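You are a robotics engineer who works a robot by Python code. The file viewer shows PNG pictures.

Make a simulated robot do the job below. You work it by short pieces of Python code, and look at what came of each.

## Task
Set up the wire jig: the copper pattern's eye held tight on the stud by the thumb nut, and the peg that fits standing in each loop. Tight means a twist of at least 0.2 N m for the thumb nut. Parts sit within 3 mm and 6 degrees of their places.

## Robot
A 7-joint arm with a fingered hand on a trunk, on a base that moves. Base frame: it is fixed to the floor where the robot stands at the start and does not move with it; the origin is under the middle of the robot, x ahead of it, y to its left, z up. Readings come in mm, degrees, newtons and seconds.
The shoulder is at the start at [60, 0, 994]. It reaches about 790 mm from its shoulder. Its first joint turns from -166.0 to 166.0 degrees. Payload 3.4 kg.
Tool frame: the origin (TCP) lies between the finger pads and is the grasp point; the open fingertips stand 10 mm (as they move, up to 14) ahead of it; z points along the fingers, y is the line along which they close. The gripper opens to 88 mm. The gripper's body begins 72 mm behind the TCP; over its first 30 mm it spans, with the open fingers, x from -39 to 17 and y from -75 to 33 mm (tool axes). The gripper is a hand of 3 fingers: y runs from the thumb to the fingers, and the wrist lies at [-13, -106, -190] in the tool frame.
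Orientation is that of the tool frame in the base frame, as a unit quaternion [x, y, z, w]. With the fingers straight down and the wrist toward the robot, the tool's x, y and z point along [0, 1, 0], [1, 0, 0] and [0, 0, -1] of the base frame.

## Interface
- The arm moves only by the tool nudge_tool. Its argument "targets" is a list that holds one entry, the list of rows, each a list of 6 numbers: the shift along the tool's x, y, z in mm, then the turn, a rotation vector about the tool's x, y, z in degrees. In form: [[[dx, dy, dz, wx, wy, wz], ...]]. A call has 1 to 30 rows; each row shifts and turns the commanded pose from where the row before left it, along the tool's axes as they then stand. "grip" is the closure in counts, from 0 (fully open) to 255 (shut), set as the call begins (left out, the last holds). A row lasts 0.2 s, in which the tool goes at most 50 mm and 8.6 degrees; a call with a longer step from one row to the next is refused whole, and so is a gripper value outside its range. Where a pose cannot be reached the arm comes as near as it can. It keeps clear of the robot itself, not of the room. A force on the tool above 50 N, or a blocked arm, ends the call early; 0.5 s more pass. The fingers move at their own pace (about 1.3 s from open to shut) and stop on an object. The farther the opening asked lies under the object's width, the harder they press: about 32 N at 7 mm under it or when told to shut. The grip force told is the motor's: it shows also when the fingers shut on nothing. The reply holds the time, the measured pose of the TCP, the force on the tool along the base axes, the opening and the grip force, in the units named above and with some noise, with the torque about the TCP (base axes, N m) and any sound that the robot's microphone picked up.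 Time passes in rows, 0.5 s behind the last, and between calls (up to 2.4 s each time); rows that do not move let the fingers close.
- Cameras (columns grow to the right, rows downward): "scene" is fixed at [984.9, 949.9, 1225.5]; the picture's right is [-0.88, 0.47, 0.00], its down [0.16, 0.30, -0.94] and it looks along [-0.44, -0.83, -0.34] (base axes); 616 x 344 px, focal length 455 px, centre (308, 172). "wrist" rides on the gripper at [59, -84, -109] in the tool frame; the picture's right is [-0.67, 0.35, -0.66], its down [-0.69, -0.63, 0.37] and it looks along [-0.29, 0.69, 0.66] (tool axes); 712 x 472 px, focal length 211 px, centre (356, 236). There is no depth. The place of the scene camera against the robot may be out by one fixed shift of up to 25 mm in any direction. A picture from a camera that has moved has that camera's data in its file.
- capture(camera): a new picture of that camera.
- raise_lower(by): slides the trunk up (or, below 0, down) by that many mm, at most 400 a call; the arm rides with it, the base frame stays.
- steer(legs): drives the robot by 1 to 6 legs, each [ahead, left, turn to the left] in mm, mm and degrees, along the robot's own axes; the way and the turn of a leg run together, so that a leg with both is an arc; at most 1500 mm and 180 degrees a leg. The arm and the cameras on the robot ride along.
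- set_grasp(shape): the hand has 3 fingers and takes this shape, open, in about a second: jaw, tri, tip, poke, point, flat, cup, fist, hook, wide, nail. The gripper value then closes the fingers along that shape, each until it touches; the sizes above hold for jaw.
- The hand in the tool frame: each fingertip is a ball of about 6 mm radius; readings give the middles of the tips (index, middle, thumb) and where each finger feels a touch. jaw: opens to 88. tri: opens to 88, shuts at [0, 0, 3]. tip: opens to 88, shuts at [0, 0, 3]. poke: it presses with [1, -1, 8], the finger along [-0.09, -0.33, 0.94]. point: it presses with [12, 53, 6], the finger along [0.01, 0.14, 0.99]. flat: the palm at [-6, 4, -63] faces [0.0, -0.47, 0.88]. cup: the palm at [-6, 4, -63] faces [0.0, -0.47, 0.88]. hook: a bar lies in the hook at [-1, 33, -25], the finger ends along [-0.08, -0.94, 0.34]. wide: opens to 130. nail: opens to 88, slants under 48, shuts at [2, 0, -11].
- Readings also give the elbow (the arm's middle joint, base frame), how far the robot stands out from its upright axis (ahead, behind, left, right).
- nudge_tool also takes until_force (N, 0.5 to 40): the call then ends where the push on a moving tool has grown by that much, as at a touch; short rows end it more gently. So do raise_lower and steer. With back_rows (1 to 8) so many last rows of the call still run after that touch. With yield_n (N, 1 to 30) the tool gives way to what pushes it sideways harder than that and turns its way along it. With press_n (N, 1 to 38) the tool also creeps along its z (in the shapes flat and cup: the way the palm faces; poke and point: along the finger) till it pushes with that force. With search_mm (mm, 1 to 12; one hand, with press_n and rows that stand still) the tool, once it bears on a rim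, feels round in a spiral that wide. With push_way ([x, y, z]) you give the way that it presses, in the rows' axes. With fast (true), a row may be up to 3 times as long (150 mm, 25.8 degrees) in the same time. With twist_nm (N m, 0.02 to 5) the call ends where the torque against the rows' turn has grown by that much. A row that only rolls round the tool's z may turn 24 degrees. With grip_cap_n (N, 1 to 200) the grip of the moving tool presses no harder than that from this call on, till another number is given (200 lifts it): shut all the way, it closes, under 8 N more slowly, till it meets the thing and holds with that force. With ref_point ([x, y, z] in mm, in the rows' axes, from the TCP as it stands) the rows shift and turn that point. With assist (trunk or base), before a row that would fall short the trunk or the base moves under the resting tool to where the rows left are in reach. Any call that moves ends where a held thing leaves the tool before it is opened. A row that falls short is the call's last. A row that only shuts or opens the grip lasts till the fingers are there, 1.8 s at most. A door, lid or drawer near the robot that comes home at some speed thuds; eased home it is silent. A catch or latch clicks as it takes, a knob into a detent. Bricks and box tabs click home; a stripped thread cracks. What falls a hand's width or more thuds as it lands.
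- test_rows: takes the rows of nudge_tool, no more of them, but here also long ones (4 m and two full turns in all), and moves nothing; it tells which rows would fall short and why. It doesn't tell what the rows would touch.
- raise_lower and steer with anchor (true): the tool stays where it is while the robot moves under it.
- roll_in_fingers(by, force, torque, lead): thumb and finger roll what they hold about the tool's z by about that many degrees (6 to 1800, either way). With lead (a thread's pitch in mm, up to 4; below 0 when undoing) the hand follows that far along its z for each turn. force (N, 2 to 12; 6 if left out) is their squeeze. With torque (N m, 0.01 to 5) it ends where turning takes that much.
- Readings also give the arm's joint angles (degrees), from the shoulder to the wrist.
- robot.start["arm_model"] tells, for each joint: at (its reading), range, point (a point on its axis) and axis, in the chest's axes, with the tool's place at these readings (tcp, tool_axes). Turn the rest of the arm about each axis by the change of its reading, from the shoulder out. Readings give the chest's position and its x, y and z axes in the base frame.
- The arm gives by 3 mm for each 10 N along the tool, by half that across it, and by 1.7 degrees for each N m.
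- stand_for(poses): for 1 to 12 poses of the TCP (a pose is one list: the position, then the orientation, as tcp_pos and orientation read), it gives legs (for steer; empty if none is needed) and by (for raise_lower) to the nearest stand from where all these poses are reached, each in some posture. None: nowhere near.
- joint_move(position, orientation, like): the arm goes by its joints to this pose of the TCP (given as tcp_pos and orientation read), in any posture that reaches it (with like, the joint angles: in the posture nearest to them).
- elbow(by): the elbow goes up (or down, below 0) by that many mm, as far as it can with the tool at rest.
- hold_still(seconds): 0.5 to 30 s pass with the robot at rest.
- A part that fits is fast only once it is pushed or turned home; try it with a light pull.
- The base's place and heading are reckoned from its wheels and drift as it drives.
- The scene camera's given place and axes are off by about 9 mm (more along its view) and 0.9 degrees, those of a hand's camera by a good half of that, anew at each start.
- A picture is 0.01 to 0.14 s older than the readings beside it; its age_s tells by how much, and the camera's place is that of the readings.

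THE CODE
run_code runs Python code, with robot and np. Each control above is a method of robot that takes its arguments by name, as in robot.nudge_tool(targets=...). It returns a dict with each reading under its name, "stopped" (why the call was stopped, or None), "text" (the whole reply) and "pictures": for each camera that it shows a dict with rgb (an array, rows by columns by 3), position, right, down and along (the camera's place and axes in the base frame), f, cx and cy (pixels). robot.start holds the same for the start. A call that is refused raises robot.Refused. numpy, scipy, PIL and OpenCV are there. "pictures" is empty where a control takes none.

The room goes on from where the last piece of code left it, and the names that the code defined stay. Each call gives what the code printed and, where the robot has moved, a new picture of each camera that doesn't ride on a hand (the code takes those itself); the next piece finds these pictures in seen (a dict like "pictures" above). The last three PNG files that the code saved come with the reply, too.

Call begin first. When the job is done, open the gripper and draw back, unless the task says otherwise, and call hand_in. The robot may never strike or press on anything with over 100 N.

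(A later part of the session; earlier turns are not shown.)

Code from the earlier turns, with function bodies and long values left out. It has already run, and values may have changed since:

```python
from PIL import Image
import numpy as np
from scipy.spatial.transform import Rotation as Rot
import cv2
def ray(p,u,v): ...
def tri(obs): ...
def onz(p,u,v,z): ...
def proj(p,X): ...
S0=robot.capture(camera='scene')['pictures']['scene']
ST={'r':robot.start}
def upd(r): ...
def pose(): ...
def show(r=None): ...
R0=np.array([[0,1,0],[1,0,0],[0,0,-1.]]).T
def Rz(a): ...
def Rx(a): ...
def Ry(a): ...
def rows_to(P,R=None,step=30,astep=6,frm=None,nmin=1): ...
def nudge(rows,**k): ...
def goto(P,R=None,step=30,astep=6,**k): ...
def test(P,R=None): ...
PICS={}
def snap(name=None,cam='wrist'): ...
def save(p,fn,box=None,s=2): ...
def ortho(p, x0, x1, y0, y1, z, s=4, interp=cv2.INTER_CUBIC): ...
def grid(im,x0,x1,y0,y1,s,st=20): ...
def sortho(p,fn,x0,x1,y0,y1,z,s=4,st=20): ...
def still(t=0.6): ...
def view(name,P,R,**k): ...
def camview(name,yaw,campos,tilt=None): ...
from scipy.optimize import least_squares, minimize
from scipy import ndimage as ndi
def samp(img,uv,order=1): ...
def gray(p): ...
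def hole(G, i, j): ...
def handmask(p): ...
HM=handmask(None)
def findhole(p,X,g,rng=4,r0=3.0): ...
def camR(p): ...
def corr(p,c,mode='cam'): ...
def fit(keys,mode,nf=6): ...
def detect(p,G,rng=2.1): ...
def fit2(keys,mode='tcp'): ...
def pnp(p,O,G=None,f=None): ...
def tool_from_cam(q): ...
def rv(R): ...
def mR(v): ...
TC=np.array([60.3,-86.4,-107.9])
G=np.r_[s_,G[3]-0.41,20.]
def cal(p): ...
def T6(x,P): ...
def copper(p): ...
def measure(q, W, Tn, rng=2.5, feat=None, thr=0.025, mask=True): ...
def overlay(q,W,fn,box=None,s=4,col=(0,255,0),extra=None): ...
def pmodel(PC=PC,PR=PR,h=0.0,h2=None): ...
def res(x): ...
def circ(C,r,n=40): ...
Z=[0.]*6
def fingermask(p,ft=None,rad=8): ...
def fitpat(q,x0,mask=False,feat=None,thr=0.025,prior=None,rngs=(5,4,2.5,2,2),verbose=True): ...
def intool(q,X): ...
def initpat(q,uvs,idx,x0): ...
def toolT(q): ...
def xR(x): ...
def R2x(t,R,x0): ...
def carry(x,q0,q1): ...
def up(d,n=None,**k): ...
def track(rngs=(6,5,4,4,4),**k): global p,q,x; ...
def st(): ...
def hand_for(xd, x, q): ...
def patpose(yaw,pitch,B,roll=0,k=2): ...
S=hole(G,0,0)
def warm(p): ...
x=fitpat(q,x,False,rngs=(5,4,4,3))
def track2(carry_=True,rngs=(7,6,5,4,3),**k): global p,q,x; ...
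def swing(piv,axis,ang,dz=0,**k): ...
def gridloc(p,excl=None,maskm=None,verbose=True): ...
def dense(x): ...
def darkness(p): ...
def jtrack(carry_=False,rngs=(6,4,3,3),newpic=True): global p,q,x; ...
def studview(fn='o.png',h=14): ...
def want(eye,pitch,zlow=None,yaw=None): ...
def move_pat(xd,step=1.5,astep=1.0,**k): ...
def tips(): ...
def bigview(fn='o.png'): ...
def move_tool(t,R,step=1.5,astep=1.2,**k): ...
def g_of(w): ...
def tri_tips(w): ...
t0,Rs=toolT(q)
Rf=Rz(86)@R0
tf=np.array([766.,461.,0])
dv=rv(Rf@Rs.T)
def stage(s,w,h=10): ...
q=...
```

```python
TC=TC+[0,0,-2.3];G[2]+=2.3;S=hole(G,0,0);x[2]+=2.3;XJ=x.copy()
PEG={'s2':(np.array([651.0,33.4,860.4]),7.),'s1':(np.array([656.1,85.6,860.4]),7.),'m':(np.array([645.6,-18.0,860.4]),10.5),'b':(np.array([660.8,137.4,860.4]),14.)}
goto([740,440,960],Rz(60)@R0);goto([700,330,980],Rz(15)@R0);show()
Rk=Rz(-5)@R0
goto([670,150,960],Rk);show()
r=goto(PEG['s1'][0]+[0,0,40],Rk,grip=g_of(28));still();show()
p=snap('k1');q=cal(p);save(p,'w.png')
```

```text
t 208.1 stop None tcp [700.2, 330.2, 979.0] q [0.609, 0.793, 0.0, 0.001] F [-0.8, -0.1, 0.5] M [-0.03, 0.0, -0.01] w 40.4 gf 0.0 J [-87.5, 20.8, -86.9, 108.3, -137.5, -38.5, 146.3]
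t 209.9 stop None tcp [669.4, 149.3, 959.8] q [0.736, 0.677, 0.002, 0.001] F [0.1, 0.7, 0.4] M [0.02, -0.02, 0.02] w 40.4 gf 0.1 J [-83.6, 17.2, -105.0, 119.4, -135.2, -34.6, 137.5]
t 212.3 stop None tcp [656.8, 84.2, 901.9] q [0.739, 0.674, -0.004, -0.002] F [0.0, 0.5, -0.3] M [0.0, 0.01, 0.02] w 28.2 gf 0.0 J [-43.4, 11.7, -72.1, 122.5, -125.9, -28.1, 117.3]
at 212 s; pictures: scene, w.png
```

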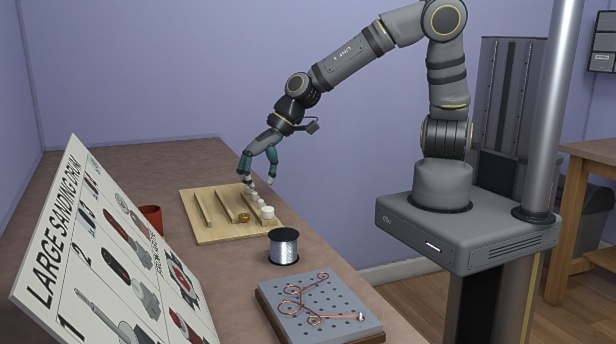

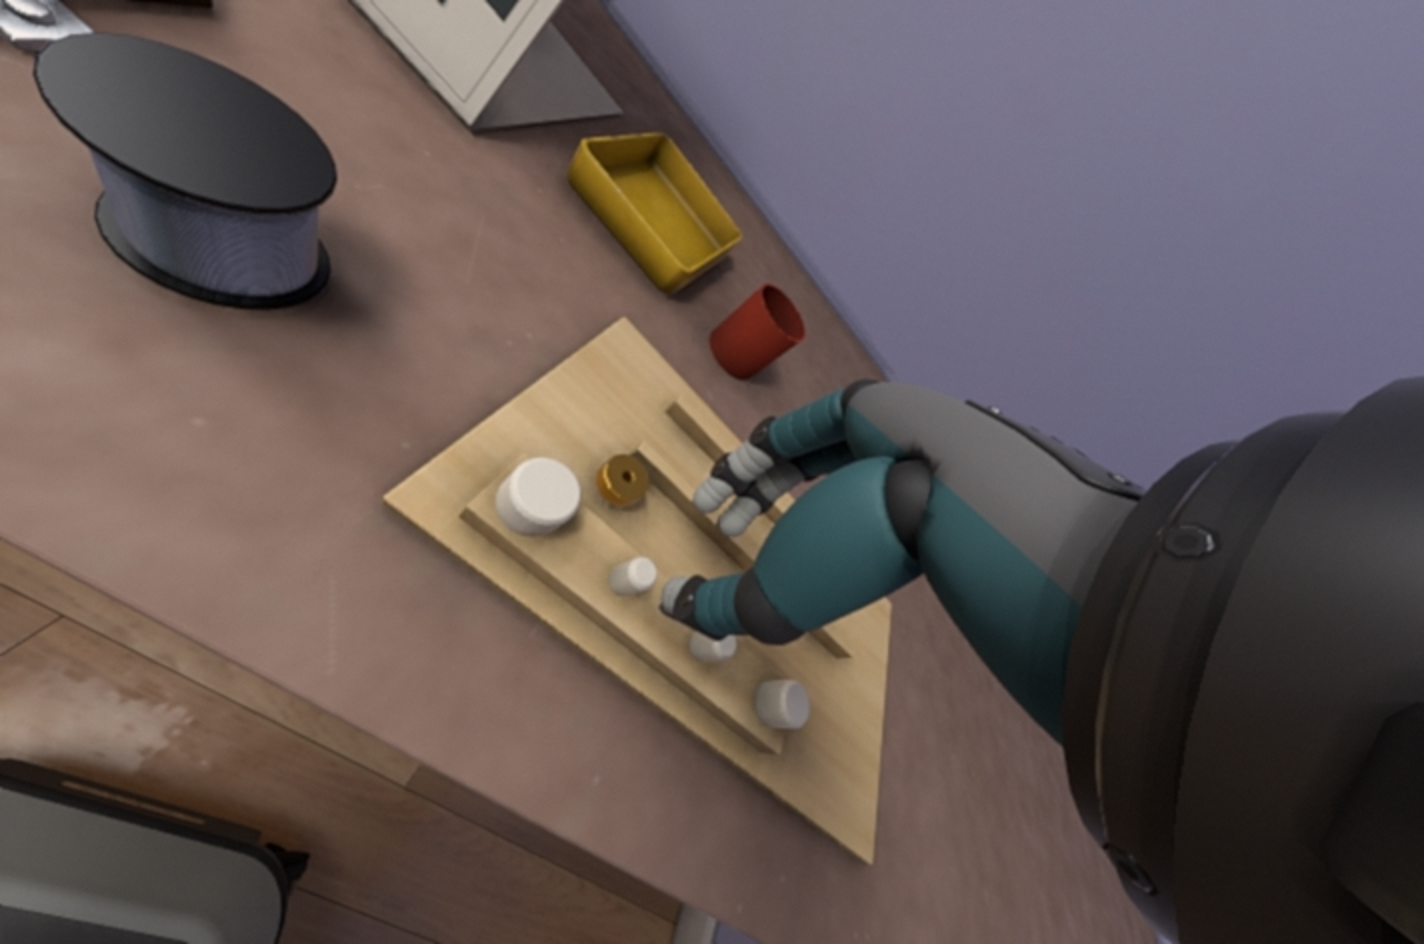

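```python
goto([640,100,1060],Rk)
r=upd(robot.joint_move(position=[640,100,1060],orientation=list(Rot.from_matrix(Rk).as_quat()),like=[15,0,0,100,15,50,-20]));show()
def cyl_pts(C,r,H,ax=np.array([0,0,1.]),ch=1.3,n=72):
    # points on a chamfered cylinder, C = top centre
    a=np.cross(ax,[1,0,0]);a/=np.linalg.norm(a);b=np.cross(ax,a)
    t=np.linspace(0,2*np.pi,n,endpoint=False);U=np.cos(t)[:,None]*a+np.sin(t)[:,None]*b
    return np.vstack([C+U*rr-ax*d for rr,d in [(r-ch,0),(r-0.3*ch,0.3*ch),(r,ch),(r,H-ch),(r-0.3*ch,H-0.3*ch),(r-ch,H)]])
ANG=np.linspace(0,2*np.pi,90,endpoint=False);DIR=np.stack([np.cos(ANG),np.sin(ANG)],1)
def outline(q,P,step=1.0):
    uv=proj(q,P);h=cv2.convexHull(uv.astype(np.float32))[:,0].astype(float)
    c=h.mean(0);h=np.vstack([h,h[:1]]);s=np.r_[0,np.cumsum(np.linalg.norm(np.diff(h,axis=0),axis=1))]
    ss=np.arange(0,s[-1],step);f=lambda z:np.stack([np.interp(z%s[-1],s,h[:,0]),np.interp(z%s[-1],s,h[:,1])],1)
    pts=f(ss);t=f(ss+.7)-f(ss-.7);t/=np.linalg.norm(t,axis=1)[:,None];n=np.stack([t[:,1],-t[:,0]],1)
    n*=np.sign(((pts-c)*n).sum(1))[:,None]
    return pts,n
def edges(q,P,feat,rng,mask,thr):
    pts,n=outline(q,P);ss=np.arange(-rng-1,rng+1.01,.2);out=[]
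    for a,b in zip(pts,n):
        L=a+ss[:,None]*b
        if L.min()<1 or L[:,1].max()>470 or (mask is not None and samp(mask,a+np.array([-1.5,0,1.5])[:,None]*b,0).max()>0):continue
        v=samp(feat,L,3 if False else 1);d=-ndi.gaussian_filter1d(v,2.5,order=1)*5
        i=d.argmax()
        if i<4 or i>len(ss)-5 or d[i]<thr:continue
        w=np.clip(d-0.6*d[i],0,None);w[np.abs(ss-ss[i])>1.5]=0
        out.append((*(a+b*(w*ss).sum()/w.sum()),*b))
    return np.array(out).reshape(-1,4)
def sil_res(q,P,E):
    uv=proj(q,P);return (uv@E[:,2:4].T).max(0)-(E[:,:2]*E[:,2:4]).sum(1)
def whiteness(p):
    a=p['rgb'].astype(float);return (a[...,2]-a[...,0])/(a.sum(2)+30)
keys=['t3','t4','t5','t7','t6','k1'];Q={k:cal(PICS[k]) for k in keys}
masks={k:HM for k in keys};masks['k1']=fingermask(PICS['k1'],tri_tips(28))
names=['s2','s1','m','b']
prm=np.r_[np.concatenate([np.r_[PEG[n][0][:2],PEG[n][1]] for n in names]),860.4,20.,np.zeros(3*len(keys))]
def pegP(v,i,a): return cyl_pts(np.r_[v[3*i:3*i+2],v[12]]+v[14+3*a:17+3*a],v[3*i+2],v[13])
for rng in (3,2,1.5):
    E={(i,a):edges(Q[k],pegP(prm,i,a),whiteness(Q[k]),rng,masks[k],0.012) for i in range(4) for a,k in enumerate(keys)}
    E={k:v for k,v in E.items() if len(v)>25}
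    o=least_squares(lambda v:np.r_[np.concatenate([sil_res(Q[keys[a]],pegP(v,i,a),e) for (i,a),e in E.items()]),v[14:]*0.7],prm,loss='soft_l1',f_scale=.3);prm=o.x
    print(prm,np.sqrt(np.mean(o.fun**2)))
```

```text
t 219.4 stop None tcp [639.1, 100.3, 1059.3] q [0.737, 0.676, -0.002, 0.001] F [0.2, -0.2, 0.3] M [-0.01, -0.02, 0.01] w 28.2 gf 0.0 J [23.6, -10.0, -0.1, 107.4, 14.9, 48.0, -25.4]
[650.89  32.99   7.1  656.53  84.92   6.94 645.19 -19.    10.62 662.19 136.74  14.   861.11  19.     0.68   0.32  -0.14  -0.48  -0.31  -1.16   0.14   0.09
   1.     0.05   0.18   0.24  -1.28   0.14   0.55   0.21  -1.14  -1.2 ] 0.38793799022198555
[650.33  33.32   7.09 656.    84.93   6.98 644.67 -18.42  10.6  661.63 136.18  13.96 861.58  18.96   1.24   0.     0.08  -0.22   0.04  -0.45   0.13   0.76
   1.8   -0.4    0.53   1.    -0.33  -1.24  -0.3    0.26  -0.57  -0.54] 0.3723213749143103
[650.33  33.33   7.09 656.    84.93   6.99 644.66 -18.42  10.6  661.63 136.18  13.96 861.57  18.95   1.24   0.     0.07  -0.22   0.04  -0.44   0.13   0.76
   1.79  -0.4    0.54   1.01  -0.33  -1.24  -0.28   0.25  -0.57  -0.54] 0.35453408938650227
at 219 s; pictures: scene
```

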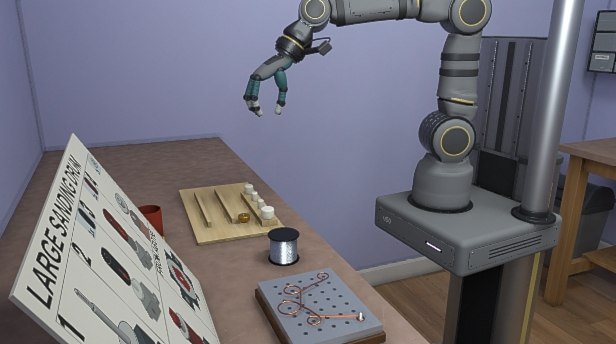

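```python
PEG={n:(np.r_[prm[3*i:3*i+2],861.2],r_) for i,(n,r_) in enumerate(zip(names,[7,7,10.5,14]))};HP=19.2
def fitpeg(q,C,r,mask,ax=np.array([0,0,1.]),zw=1.0,feat=None,thr=0.012,rngs=(4,2.5,1.5),tiltw=None):
    C0=np.array(C,float);v=np.zeros(5)
    def P(v):
        a=mR([v[3],v[4],0])@ax;return cyl_pts(C0+v[:3],r,HP,a)
    for rng in rngs:
        E=edges(q,P(v),whiteness(q) if feat is None else feat,rng,mask,thr)
        o=least_squares(lambda v:np.r_[sil_res(q,P(v),E),v[2]*zw*3,v[:2]*0.02,v[3:]*(tiltw or 30)],v,loss='soft_l1',f_scale=.3);v=o.x
    C=C0+v[:3];print('peg top',C,'tool',intool(q,C),'tilt',v[3:],'n',len(E),'rms %.2f'%np.sqrt(np.mean(o.fun**2)))
    return C,P(v),E
def pegview(q,P,E,fn='o.png',w=45):
    c=proj(q,P).mean(0);b=(int(c[0])-w,int(c[1])-w,int(c[0])+w,int(c[1])+w);s=450//w
    im=np.array(Image.fromarray(q['rgb']).crop(b).resize((2*w*s,2*w*s),Image.BICUBIC))
    for u,v in (outline(q,P,2)[0]-b[:2])*s: cv2.circle(im,(int(u),int(v)),1,(0,200,0),-1)
    for u,v in (E[:,:2]-b[:2])*s: cv2.circle(im,(int(u),int(v)),1,(255,0,0),-1)
    if fn:Image.fromarray(im).save(fn)
    return im
def lookpeg(C,r,**k):
    global p,q
    p=snap();q=cal(p);return fitpeg(q,C,r,fingermask(p,rad=7),**k)
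def approach(n,Rk):
    C,r=PEG[n]
    goto(C+[0,0,60],Rk,grip=g_of(2*r+12));goto(C+[0,0,18],Rk,step=15);still()
    C,P,E=lookpeg(C,r)
    goto(C+[0,0,-3.5],Rk,step=5,until_force=4);still();st()
    C,P,E=lookpeg(C,r)
    d=intool(q,C)
    if np.hypot(d[0],d[1])>0.6 or abs(d[2]+3.5)>0.8:
        nudge([[d[0],d[1],d[2]+3.5,0,0,0],Z]);still();C,P,E=lookpeg(C,r)
    pegview(q,P,E);return C
C=approach('s1',Rk)
```

```text
peg top [657.63  84.11 861.21] tool [-1.01  3.18 18.59] tilt [ 0. -0.] n 58 rms 0.14
None [657.6, 84.7, 857.4] F [-0.06, 0.02, 0.03] w 27.1 gf 0.1 [[6.8, 18.6, 2.5], [-7.5, 19.5, 2.7], [0.4, -19.4, 1.4]] None
peg top [656.17  84.44 861.25] tool [-0.39 -1.41 -3.85] tilt [0. 0.] n 50 rms 0.18
peg top [656.54  85.44 861.25] tool [ 0.3  -0.4  -4.95] tilt [-0.  0.] n 47 rms 0.16
at 226 s; pictures: scene, o.png
```

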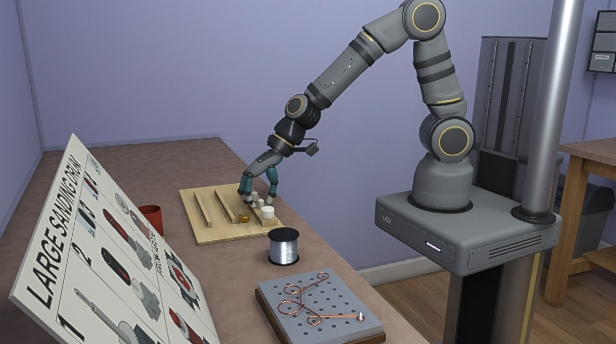

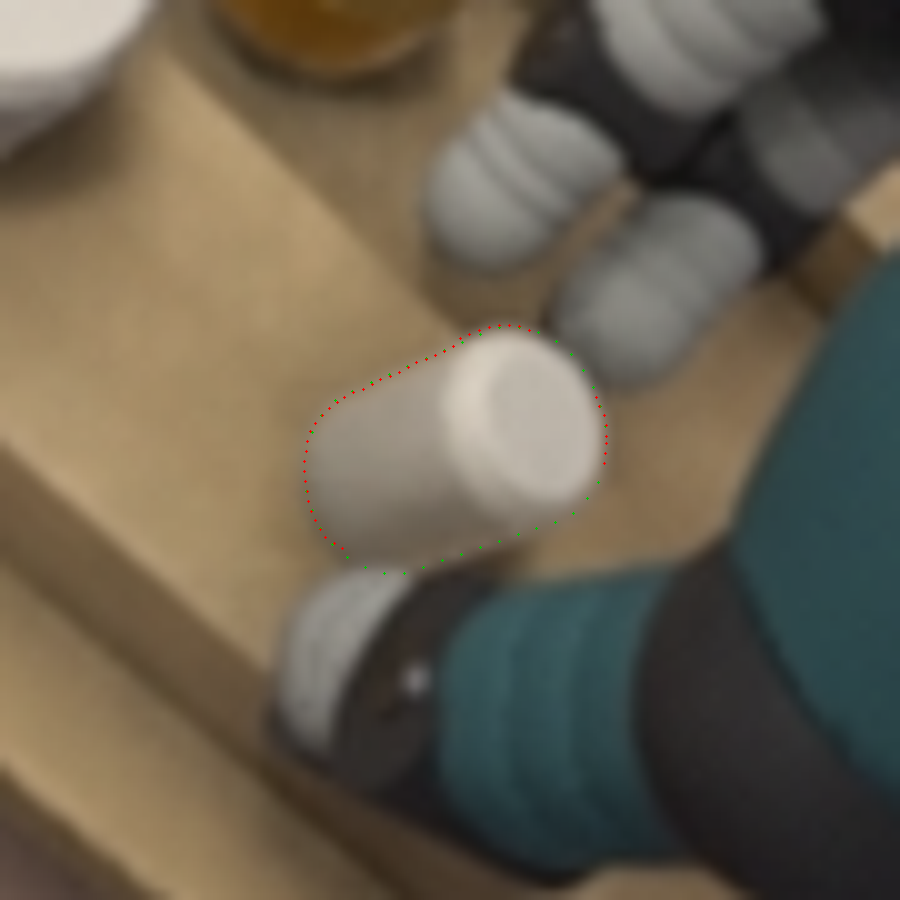

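```python
nudge([[0,-0.8,-0.8,0,0,0],Z]);still();C,P,E=lookpeg(C,7)
r=nudge([Z],grip=255,grip_cap_n=12);still(1);st()
C,P,E=lookpeg(C,7);a=pegview(q,P,E,None);Cin=intool(q,C)
r=up(6,n=4);still();st()
r=up(22,n=8);still();st()
t,R=toolT(cal(snap()));C,P,E=lookpeg(t+R@Cin,7);b=pegview(q,P,E,None)
Image.fromarray(np.hstack([a,b])).save('o.png')
```

```text
peg top [655.7   85.63 861.28] tool [ 0.6   0.94 -3.29] tilt [-0.  0.] n 49 rms 0.19
None [654.8, 85.1, 858.0] F [0.1, -0.24, 0.05] w 5.6 gf 11.9 [[8.8, 8.1, 3.5], [-8.0, 7.2, 3.8], [0.0, -10.0, 2.8]] [[6.2, 5.0, 4.5], [-4.2, 4.7, 3.4], [1.3, -7.6, 1.7]]
peg top [655.68  85.51 861.29] tool [ 0.48  0.83 -3.29] tilt [-0.  0.] n 21 rms 0.17
None [656.3, 84.2, 864.1] F [0.09, -0.16, -0.07] w 4.5 gf 11.7 [[9.2, 6.5, 3.8], [-8.1, 6.2, 3.1], [0.0, -10.0, 2.8]] [[5.7, 4.6, 3.5], [-5.1, 4.1, 3.9], [1.4, -5.4, 1.7]]
None [655.6, 84.8, 885.7] F [-0.12, 0.13, -0.08] w 5.7 gf 11.8 [[7.6, 7.4, 4.1], [-8.1, 6.2, 3.1], [-0.2, -11.5, 1.4]] [[5.0, 4.9, 4.0], [-5.3, 4.9, 3.7], [1.4, -7.1, 2.7]]
peg top [655.91  85.42 888.99] tool [ 0.64  0.24 -3.29] tilt [-0.  0.] n 21 rms 0.06
at 234 s; pictures: scene, o.png
```

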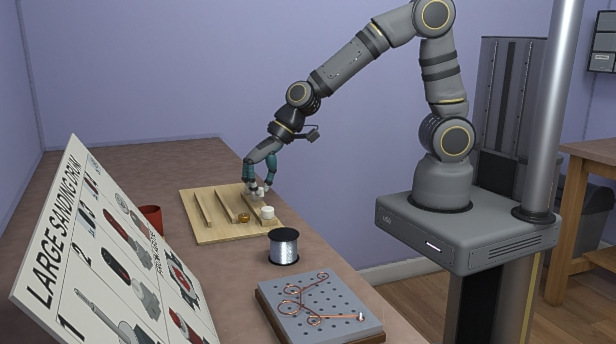

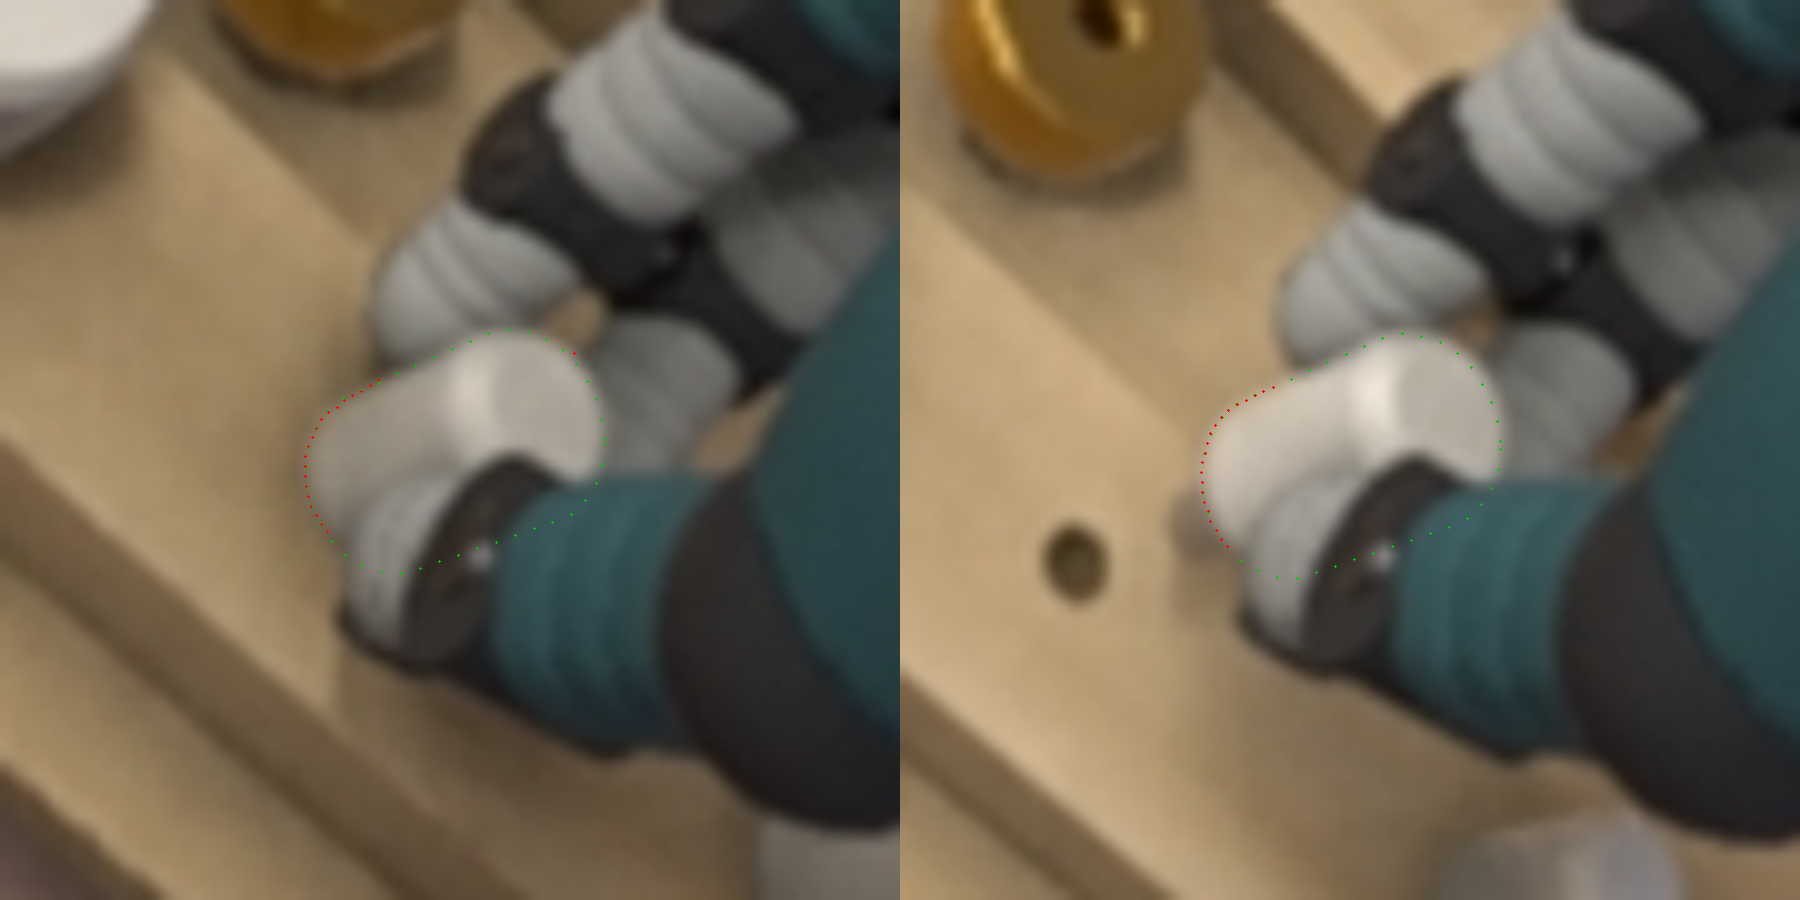

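```python
Cin=intool(q,C);print(Cin)
Rj=Rz(10)@R0
goto([660,110,925],Rk,step=15);goto([675,300,930],Rj,step=20)
Hh=hole(G,0,6)
goto(Hh+[0,0,50],Rj,step=15);still();st();show()
def pegmask(p,r,Cin):
    q0=cal(p);t,R=toolT(q0);m=fingermask(p)
    uv=proj(q0,np.vstack([cyl_pts(t+R@Cin,r+1.5,HP+2,-R[:,2]),cyl_pts(t+R@Cin,4,HP+12,-R[:,2])]))
    cv2.fillPoly(m,[cv2.convexHull(uv.astype(np.float32))[:,0].astype(np.int32)],1);return m
PLACED=[]
def placedpts():
    return np.vstack([dense(XJ)]+[cyl_pts(c+[0,0,HP-k],r*f_,2.7,n=40) for c,r in PLACED for k in range(0,18,3) for f_ in (1,.7,.4)])
def loc(r):
    global p,q
    p=snap();q=gridloc(p,placedpts(),pegmask(p,r,Cin));t,R=toolT(q)
    tip=t+R@(Cin+[0,0,HP+PIN]);print('pin tip - hole',tip-Hh,'tilt',R[:2,2]*57.3);return tip-Hh
PIN=8
def insview(r,fn='o.png'):
    t,R=toolT(q);P=cyl_pts(t+R@Cin,r,HP,-R[:,2]);c=proj(q,t+R@(Cin+[0,0,HP]));b=(int(c[0])-45,int(c[1])-45,int(c[0])+45,int(c[1])+45)
    im=np.array(Image.fromarray(q['rgb']).crop(b).resize((810,810),Image.BICUBIC))
    for PP,col in [(P,(0,200,0)),(cyl_pts(t+R@(Cin+[0,0,HP]),2.5,PIN,-R[:,2],ch=.5),(255,0,0)),(circ(Hh,2.7),(255,0,255))]:
        for u,v in (outline(q,PP,2)[0]-b[:2])*9: cv2.circle(im,(int(u),int(v)),1,col,-1)
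    s=snap(cam='scene');u,v=proj(s,Hh+[0,0,10])+SOFF;u=int(u);v=min(int(v),304)
    c=np.array(Image.fromarray(s['rgb']).crop((u-40,v-40,u+40,v+40)).resize((810,810),Image.BICUBIC))
    Image.fromarray(np.hstack([im,c])).save(fn)
SOFF=np.array([360.5,320.5])-proj(S0,S)
loc(7);insview(7)
```

```text
[ 0.64  0.24 -3.29]
None [678.5, 405.7, 895.0] F [-0.02, -0.12, 0.01] w 4.5 gf 11.3 [[7.6, 8.8, 4.1], [-7.0, 6.9, 3.1], [0.3, -10.8, 2.0]] [[6.9, 5.4, 4.2], [-4.1, 5.5, 3.7], [0.4, -6.5, 2.5]]
t 241.3 stop None tcp [678.5, 405.7, 895.0] q [0.643, 0.766, 0.0, -0.001] F [0.3, -0.6, -0.4] M [0.0, -0.03, 0.0] w 4.5 gf 11.3 J [-13.7, 11.6, 13.4, 115.1, -35.4, 21.2, 45.7]
grid n 14 rms 0.06 tcp [678.16 406.4  895.45] d [-0.34  0.7   0.45] [ 0.19  0.03 -0.01]
pin tip - hole [-0.65  1.05 25.91] tilt [-0.11  0.26]
at 241 s; pictures: scene, o.png
```

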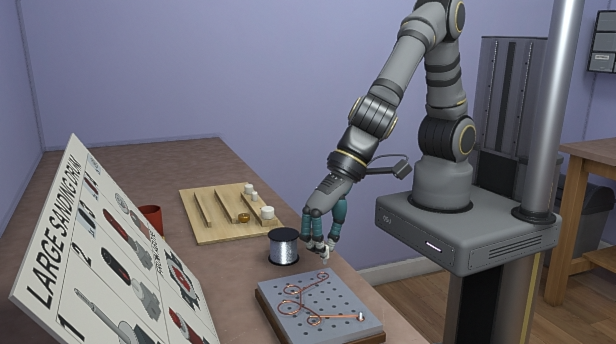

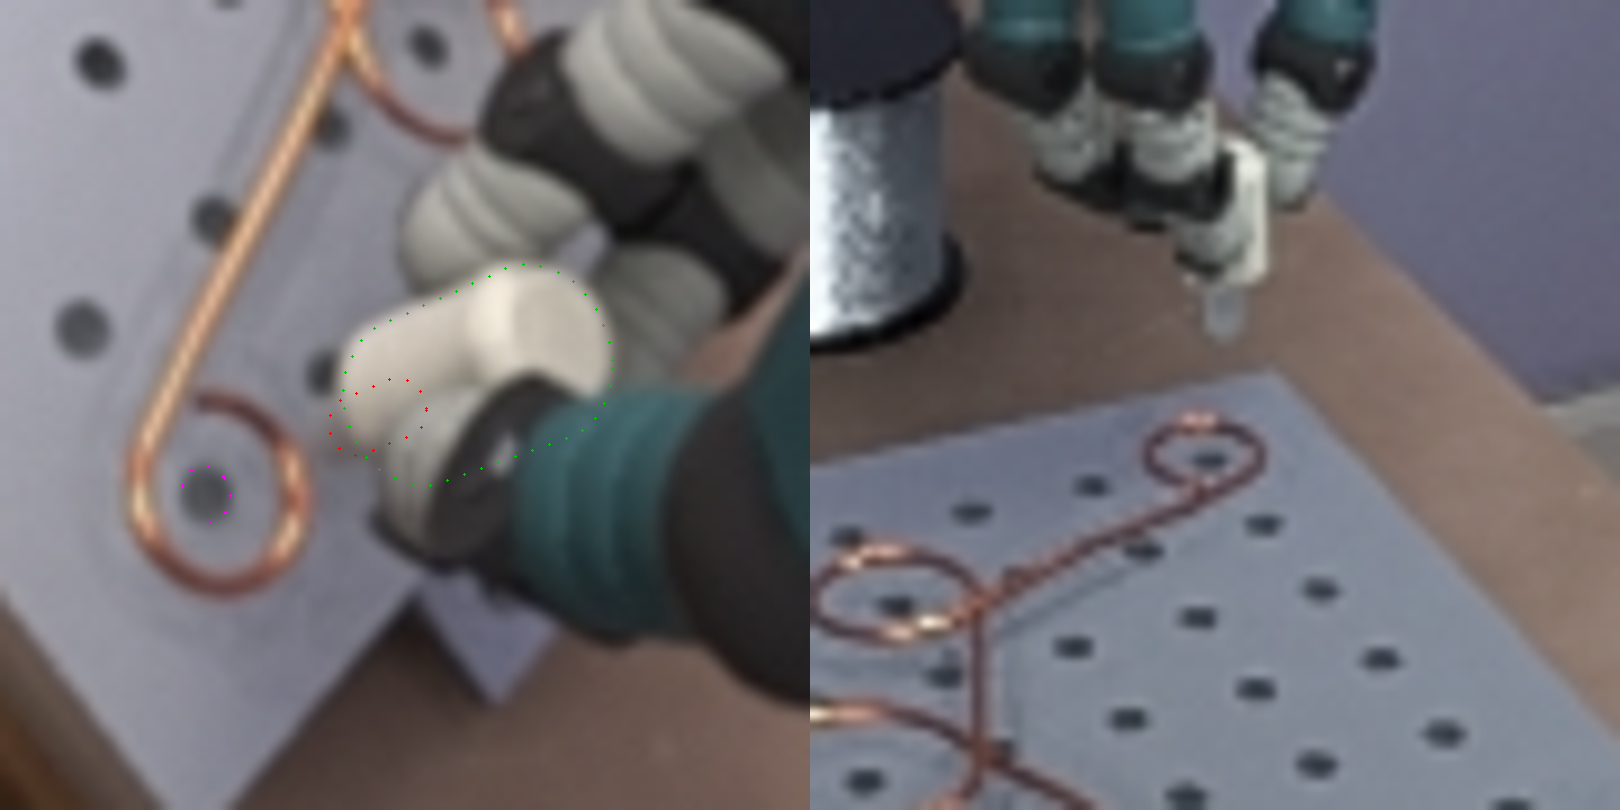

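```python
PIN=10
def shift(d,n=1,**k):
    t,R=pose();return nudge([[*(R.T@np.array(d,float)/n),0,0,0]]*n+[Z],**k)
def servo(r,h,tol=0.4,it=5):
    e=loc(r)
    for i in range(it):
        d=np.array([0,0,h])-e
        if np.hypot(*d[:2])<tol and abs(d[2])<1.2:break
        shift(d,n=max(1,int(np.linalg.norm(d)/5)));still();e=loc(r)
    return e
servo(7,3);st();insview(7)
```

```text
grid n 14 rms 0.07 tcp [678.19 406.38 895.44] d [-0.31  0.68  0.44] [ 0.2   0.06 -0.01]
pin tip - hole [-0.63  1.05 23.9 ] tilt [-0.14  0.27]
grid n 14 rms 0.07 tcp [679.22 405.23 874.76] d [-0.78  1.63 -0.04] [ 0.1   0.22 -0.12]
pin tip - hole [ 0.32 -0.15  3.22] tilt [-0.31  0.17]
None [680.0, 403.6, 874.8] F [0.02, 0.22, -0.18] w 3.8 gf 8.6 [[7.6, 7.5, 4.4], [-7.2, 7.4, 3.3], [-0.2, -11.3, 2.8]] [[6.7, 4.5, 4.7], [-3.9, 3.8, 3.9], [1.1, -7.2, 3.4]]
at 243 s; pictures: scene, o.png
```

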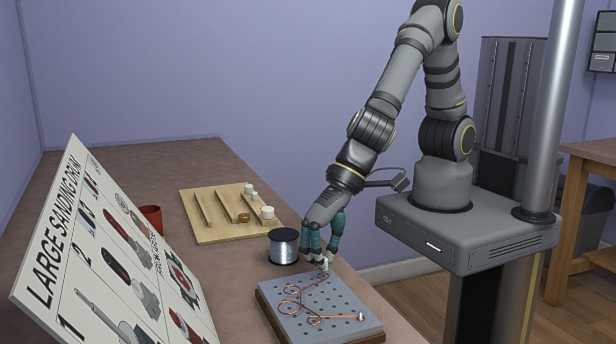

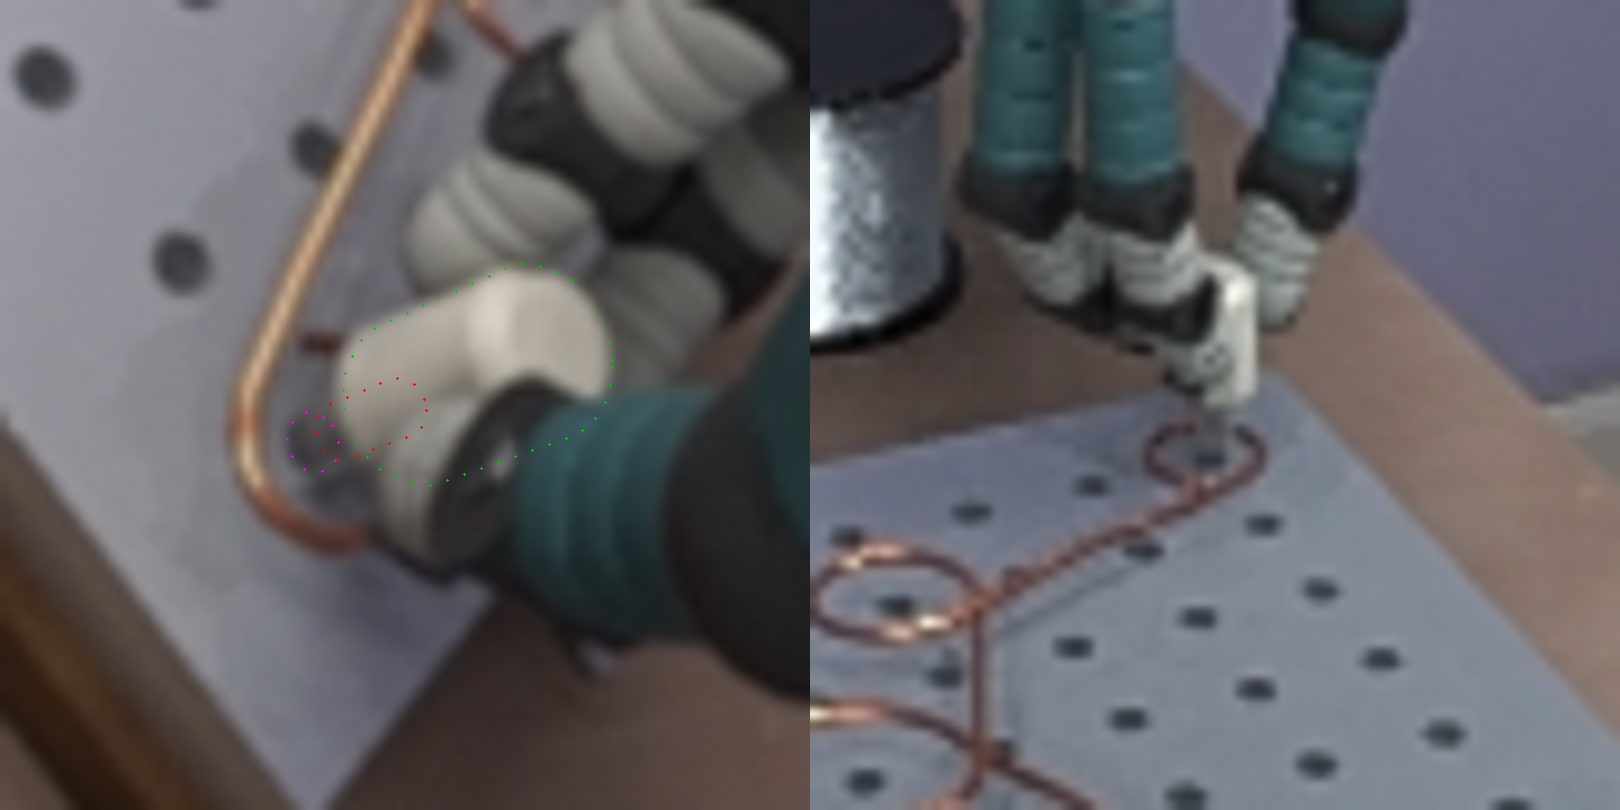

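```python
r=nudge([[0,0,1.0,0,0,0]]*15,until_force=3);print(r['stopped'],r['force']);still();st();loc(7);insview(7)
```

```text
stopped in row 6: the force on the tool changed by as much as was asked; the commanded pose now lies on the row's line, as far along as the tool got [-0.8, 0.0, 1.2]
None [679.7, 405.2, 871.3] F [0.35, -0.02, 1.43] w 4.5 gf 11.8 [[8.1, 6.8, 4.4], [-7.2, 7.4, 3.3], [0.6, -9.7, 2.1]] [[5.2, 5.1, 3.7], [-3.7, 5.1, 5.0], [1.4, -7.6, 2.8]]
grid n 14 rms 0.06 tcp [679.12 405.06 872.19] d [-0.58 -0.14  0.89] [ 0.06  0.23 -0.14]
pin tip - hole [ 0.21 -0.35  0.65] tilt [-0.32  0.13]
at 245 s; pictures: scene, o.png
```

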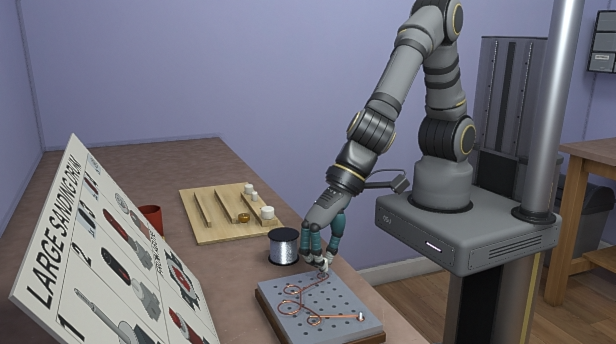

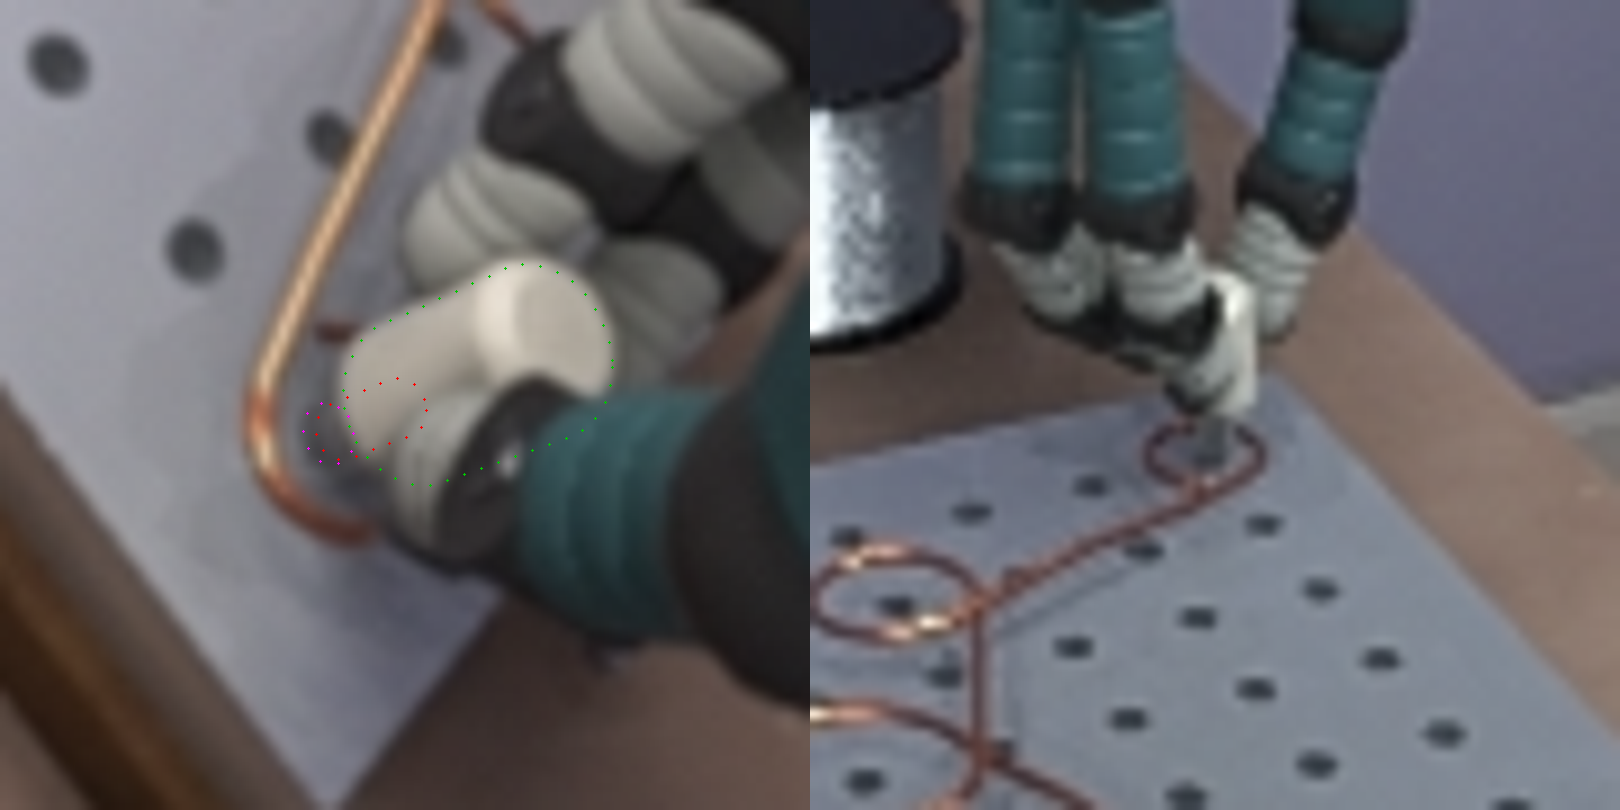

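```python
def thumbmask(p):
    q0=cal(p);t,R=toolT(q0);m=np.zeros((472,712),np.uint8);f_=np.array(ST['r']['fingertips'])[2]
    for dz in np.arange(-1,40,2):
        X=t+R@(f_+[0,-0.35*max(dz,0),-dz]);uv=proj(q0,X);d=(X-q0['position'])@q0['along']
        cv2.circle(m,(int(uv[0]),int(uv[1])),int((7.2 if dz<4 else 8.5)*q0['f']/d),1,-1)
    return m
def pegfeat(p):
    a=p['rgb'].astype(float);return np.log(a[...,0]+10)*0.1
def refit(r,zw=0.5):
    t,R=toolT(q);C0=t+R@Cin;v=np.zeros(5);f=pegfeat(p);m=thumbmask(p)
    def P(v): return cyl_pts(C0+v[:3],r,HP,mR([v[3],v[4],0])@(-R[:,2]))
    for rng in (2.5,1.5,1.2):
        E=edges(q,P(v),f,rng,m,0.002)
        o=least_squares(lambda v:np.r_[sil_res(q,P(v),E),v[2]*zw*3,v[:2]*0.05,v[3:]*0.05],v,loss='soft_l1',f_scale=.2);v=o.x
    ax=mR([v[3],v[4],0])@(-R[:,2]);tip=C0+v[:3]-ax*(HP+PIN)
    print('refit d',v,'n',len(E),'rms %.2f'%np.sqrt(np.mean(o.fun**2)),'tip-hole',tip-Hh,'axis',ax[:2]*57.3)
    pegview(q,P(v),E,'o2.png',30);return tip-Hh,ax
refit(7)
```

```text
refit d [ 1.92 -0.68  0.12  5.22 10.59] n 49 rms 0.20 tip-hole [-3.22  1.61  1.42] axis [10.83 -5.31]
at 245 s; pictures: o2.png
```

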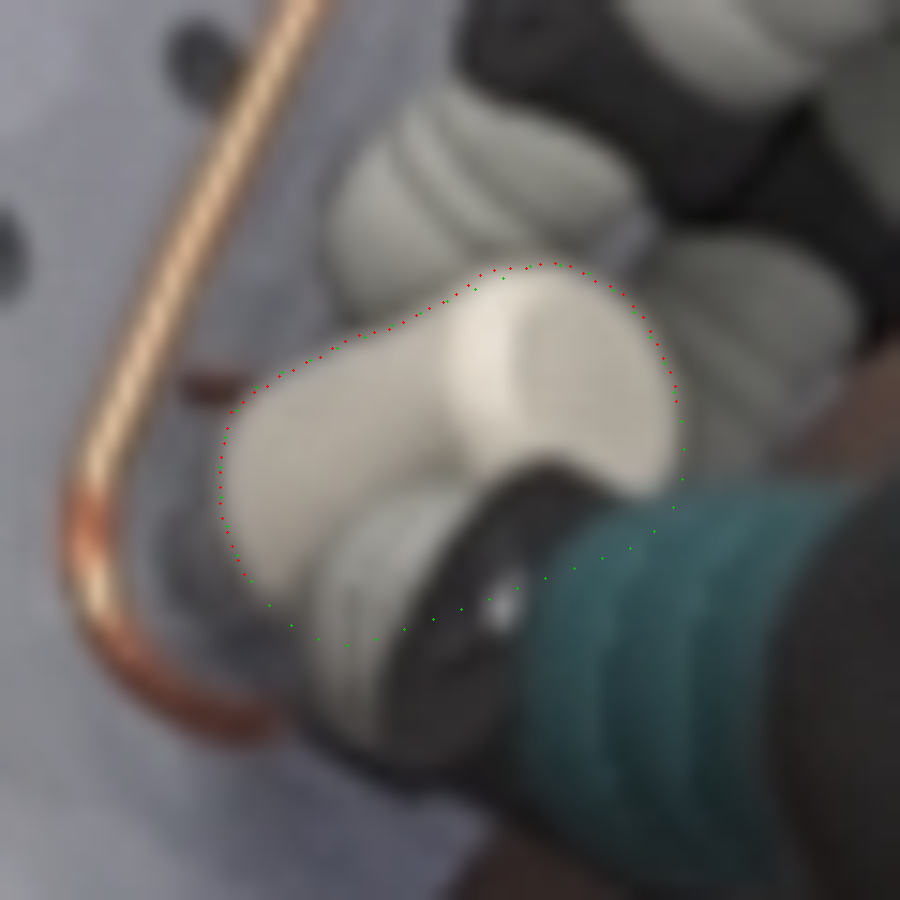

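```python
def wiggle(rad,press=2,n=10,ph=0):
    a=ph+np.linspace(0,2*np.pi,n+1);P=np.vstack([[0,0],rad*np.stack([np.cos(a),np.sin(a)],1),[0,0]])
    rows=[[float(d[0]),float(d[1]),0,0,0,0] for d in np.diff(P,axis=0)]
    r=nudge(rows+[Z],press_n=press);still();st();return r
r=wiggle(0.9);print(r['text'][:400]);loc(7);insview(7)
```

```text
None [679.4, 404.9, 871.2] F [1.08, -0.99, -0.08] w 3.7 gf 8.6 [[7.1, 8.1, 3.8], [-7.2, 7.4, 3.3], [1.5, -11.0, 2.9]] [[5.5, 5.5, 3.8], [-3.4, 4.1, 5.8], [2.4, -7.1, 3.1]]
clock: 248.6
tcp_pos: [679.4, 404.8, 871.0]
orientation: [0.643, 0.766, 0.0, -0.001]
force: [1.8, -0.9, -0.4]
moment: [-0.05, -0.02, 0.01]
grip_width: 4.5
gripper_force: 12.1
shape: tri
fingertips: [[8.1, 6.8, 4.4], [-7.2, 7.4, 3.3], [1.0, -10.9, 2.0]]
touch: [[5.6, 5.3, 4.3], [-3.2, 4.9, 6.0], [1.0, -7.3, 2.9]]
joint angles: [-17.2, 14.5, 9.4, 116.5, -42.4, 17.3, 52.9]
elbow: [352.9, 253.7, 1238.
grid n 14 rms 0.06 tcp [679.06 404.92 870.19] d [-0.34  0.02 -1.01] [ 0.14  0.14 -0.05]
pin tip - hole [ 0.19 -0.45 -1.35] tilt [-0.22  0.21]
at 249 s; pictures: scene, o.png
```

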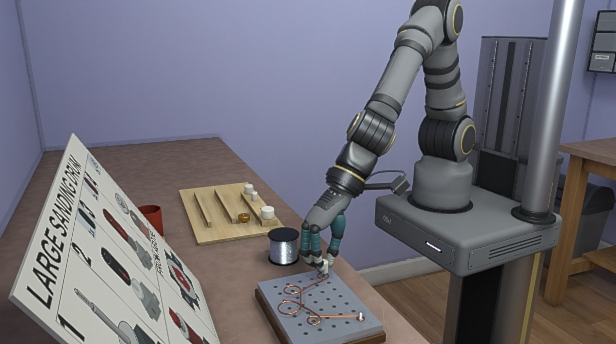

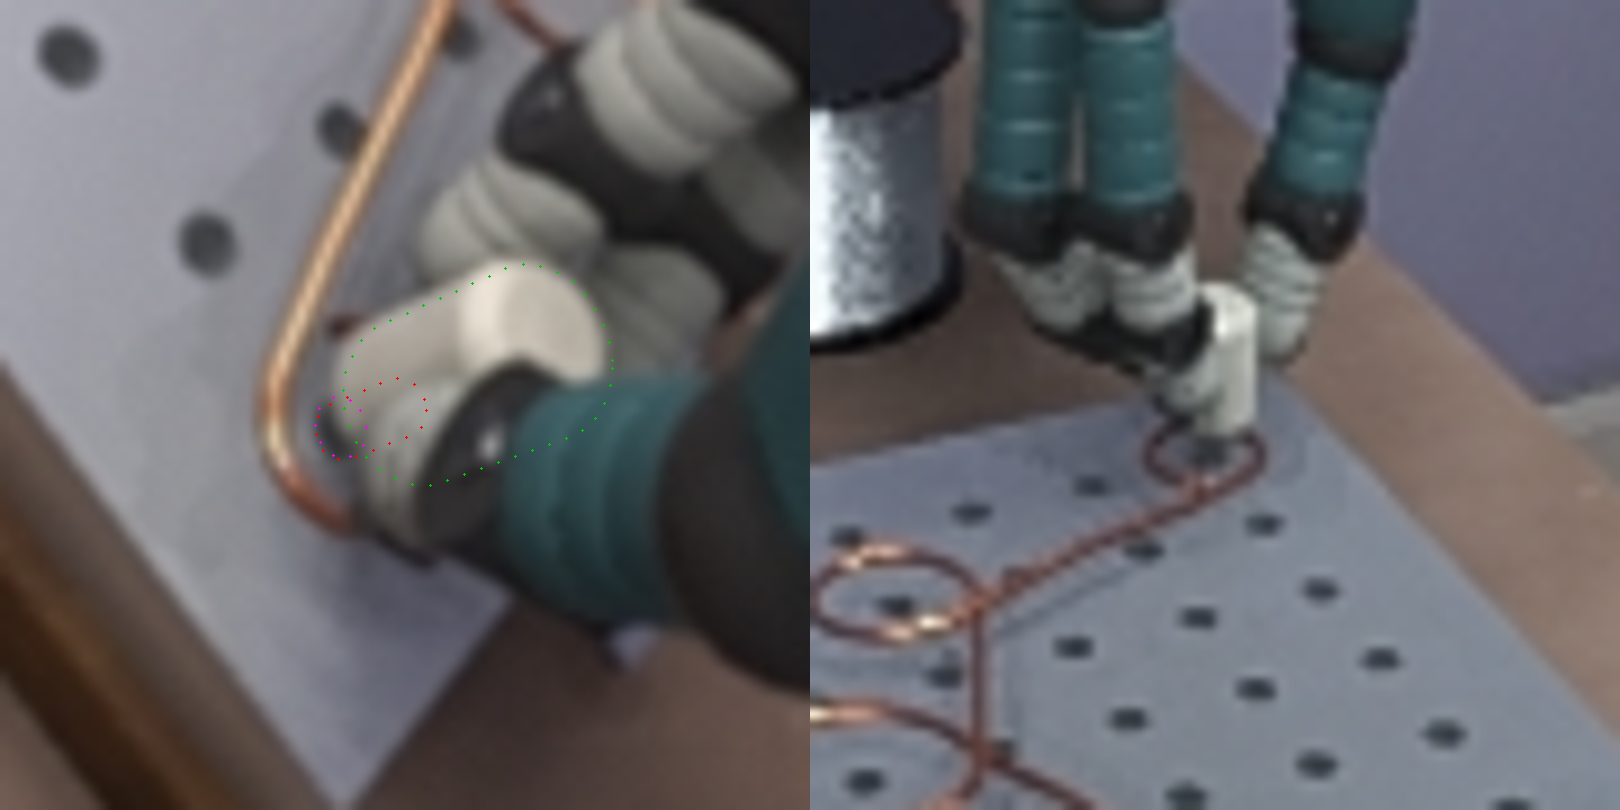

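```python
shift([0.4,-0.3,0])
r=nudge([Z]*10,press_n=3);still();st();loc(7);insview(7)
```

```text
None [679.7, 405.8, 860.6] F [0.89, -0.16, 4.44] w 5.6 gf 12.4 [[7.1, 8.1, 3.8], [-7.2, 7.4, 3.3], [0.7, -10.9, 1.4]] [[5.4, 5.2, 3.9], [-3.0, 4.8, 6.1], [0.9, -6.9, 2.3]]
grid n 13 rms 0.04 tcp [678.95 404.97 861.21] d [-0.75 -0.83  0.61] [ 0.    0.13 -0.06]
pin tip - hole [  0.15  -0.38 -10.33] tilt [-0.07  0.25]
at 253 s; pictures: scene, o.png
```

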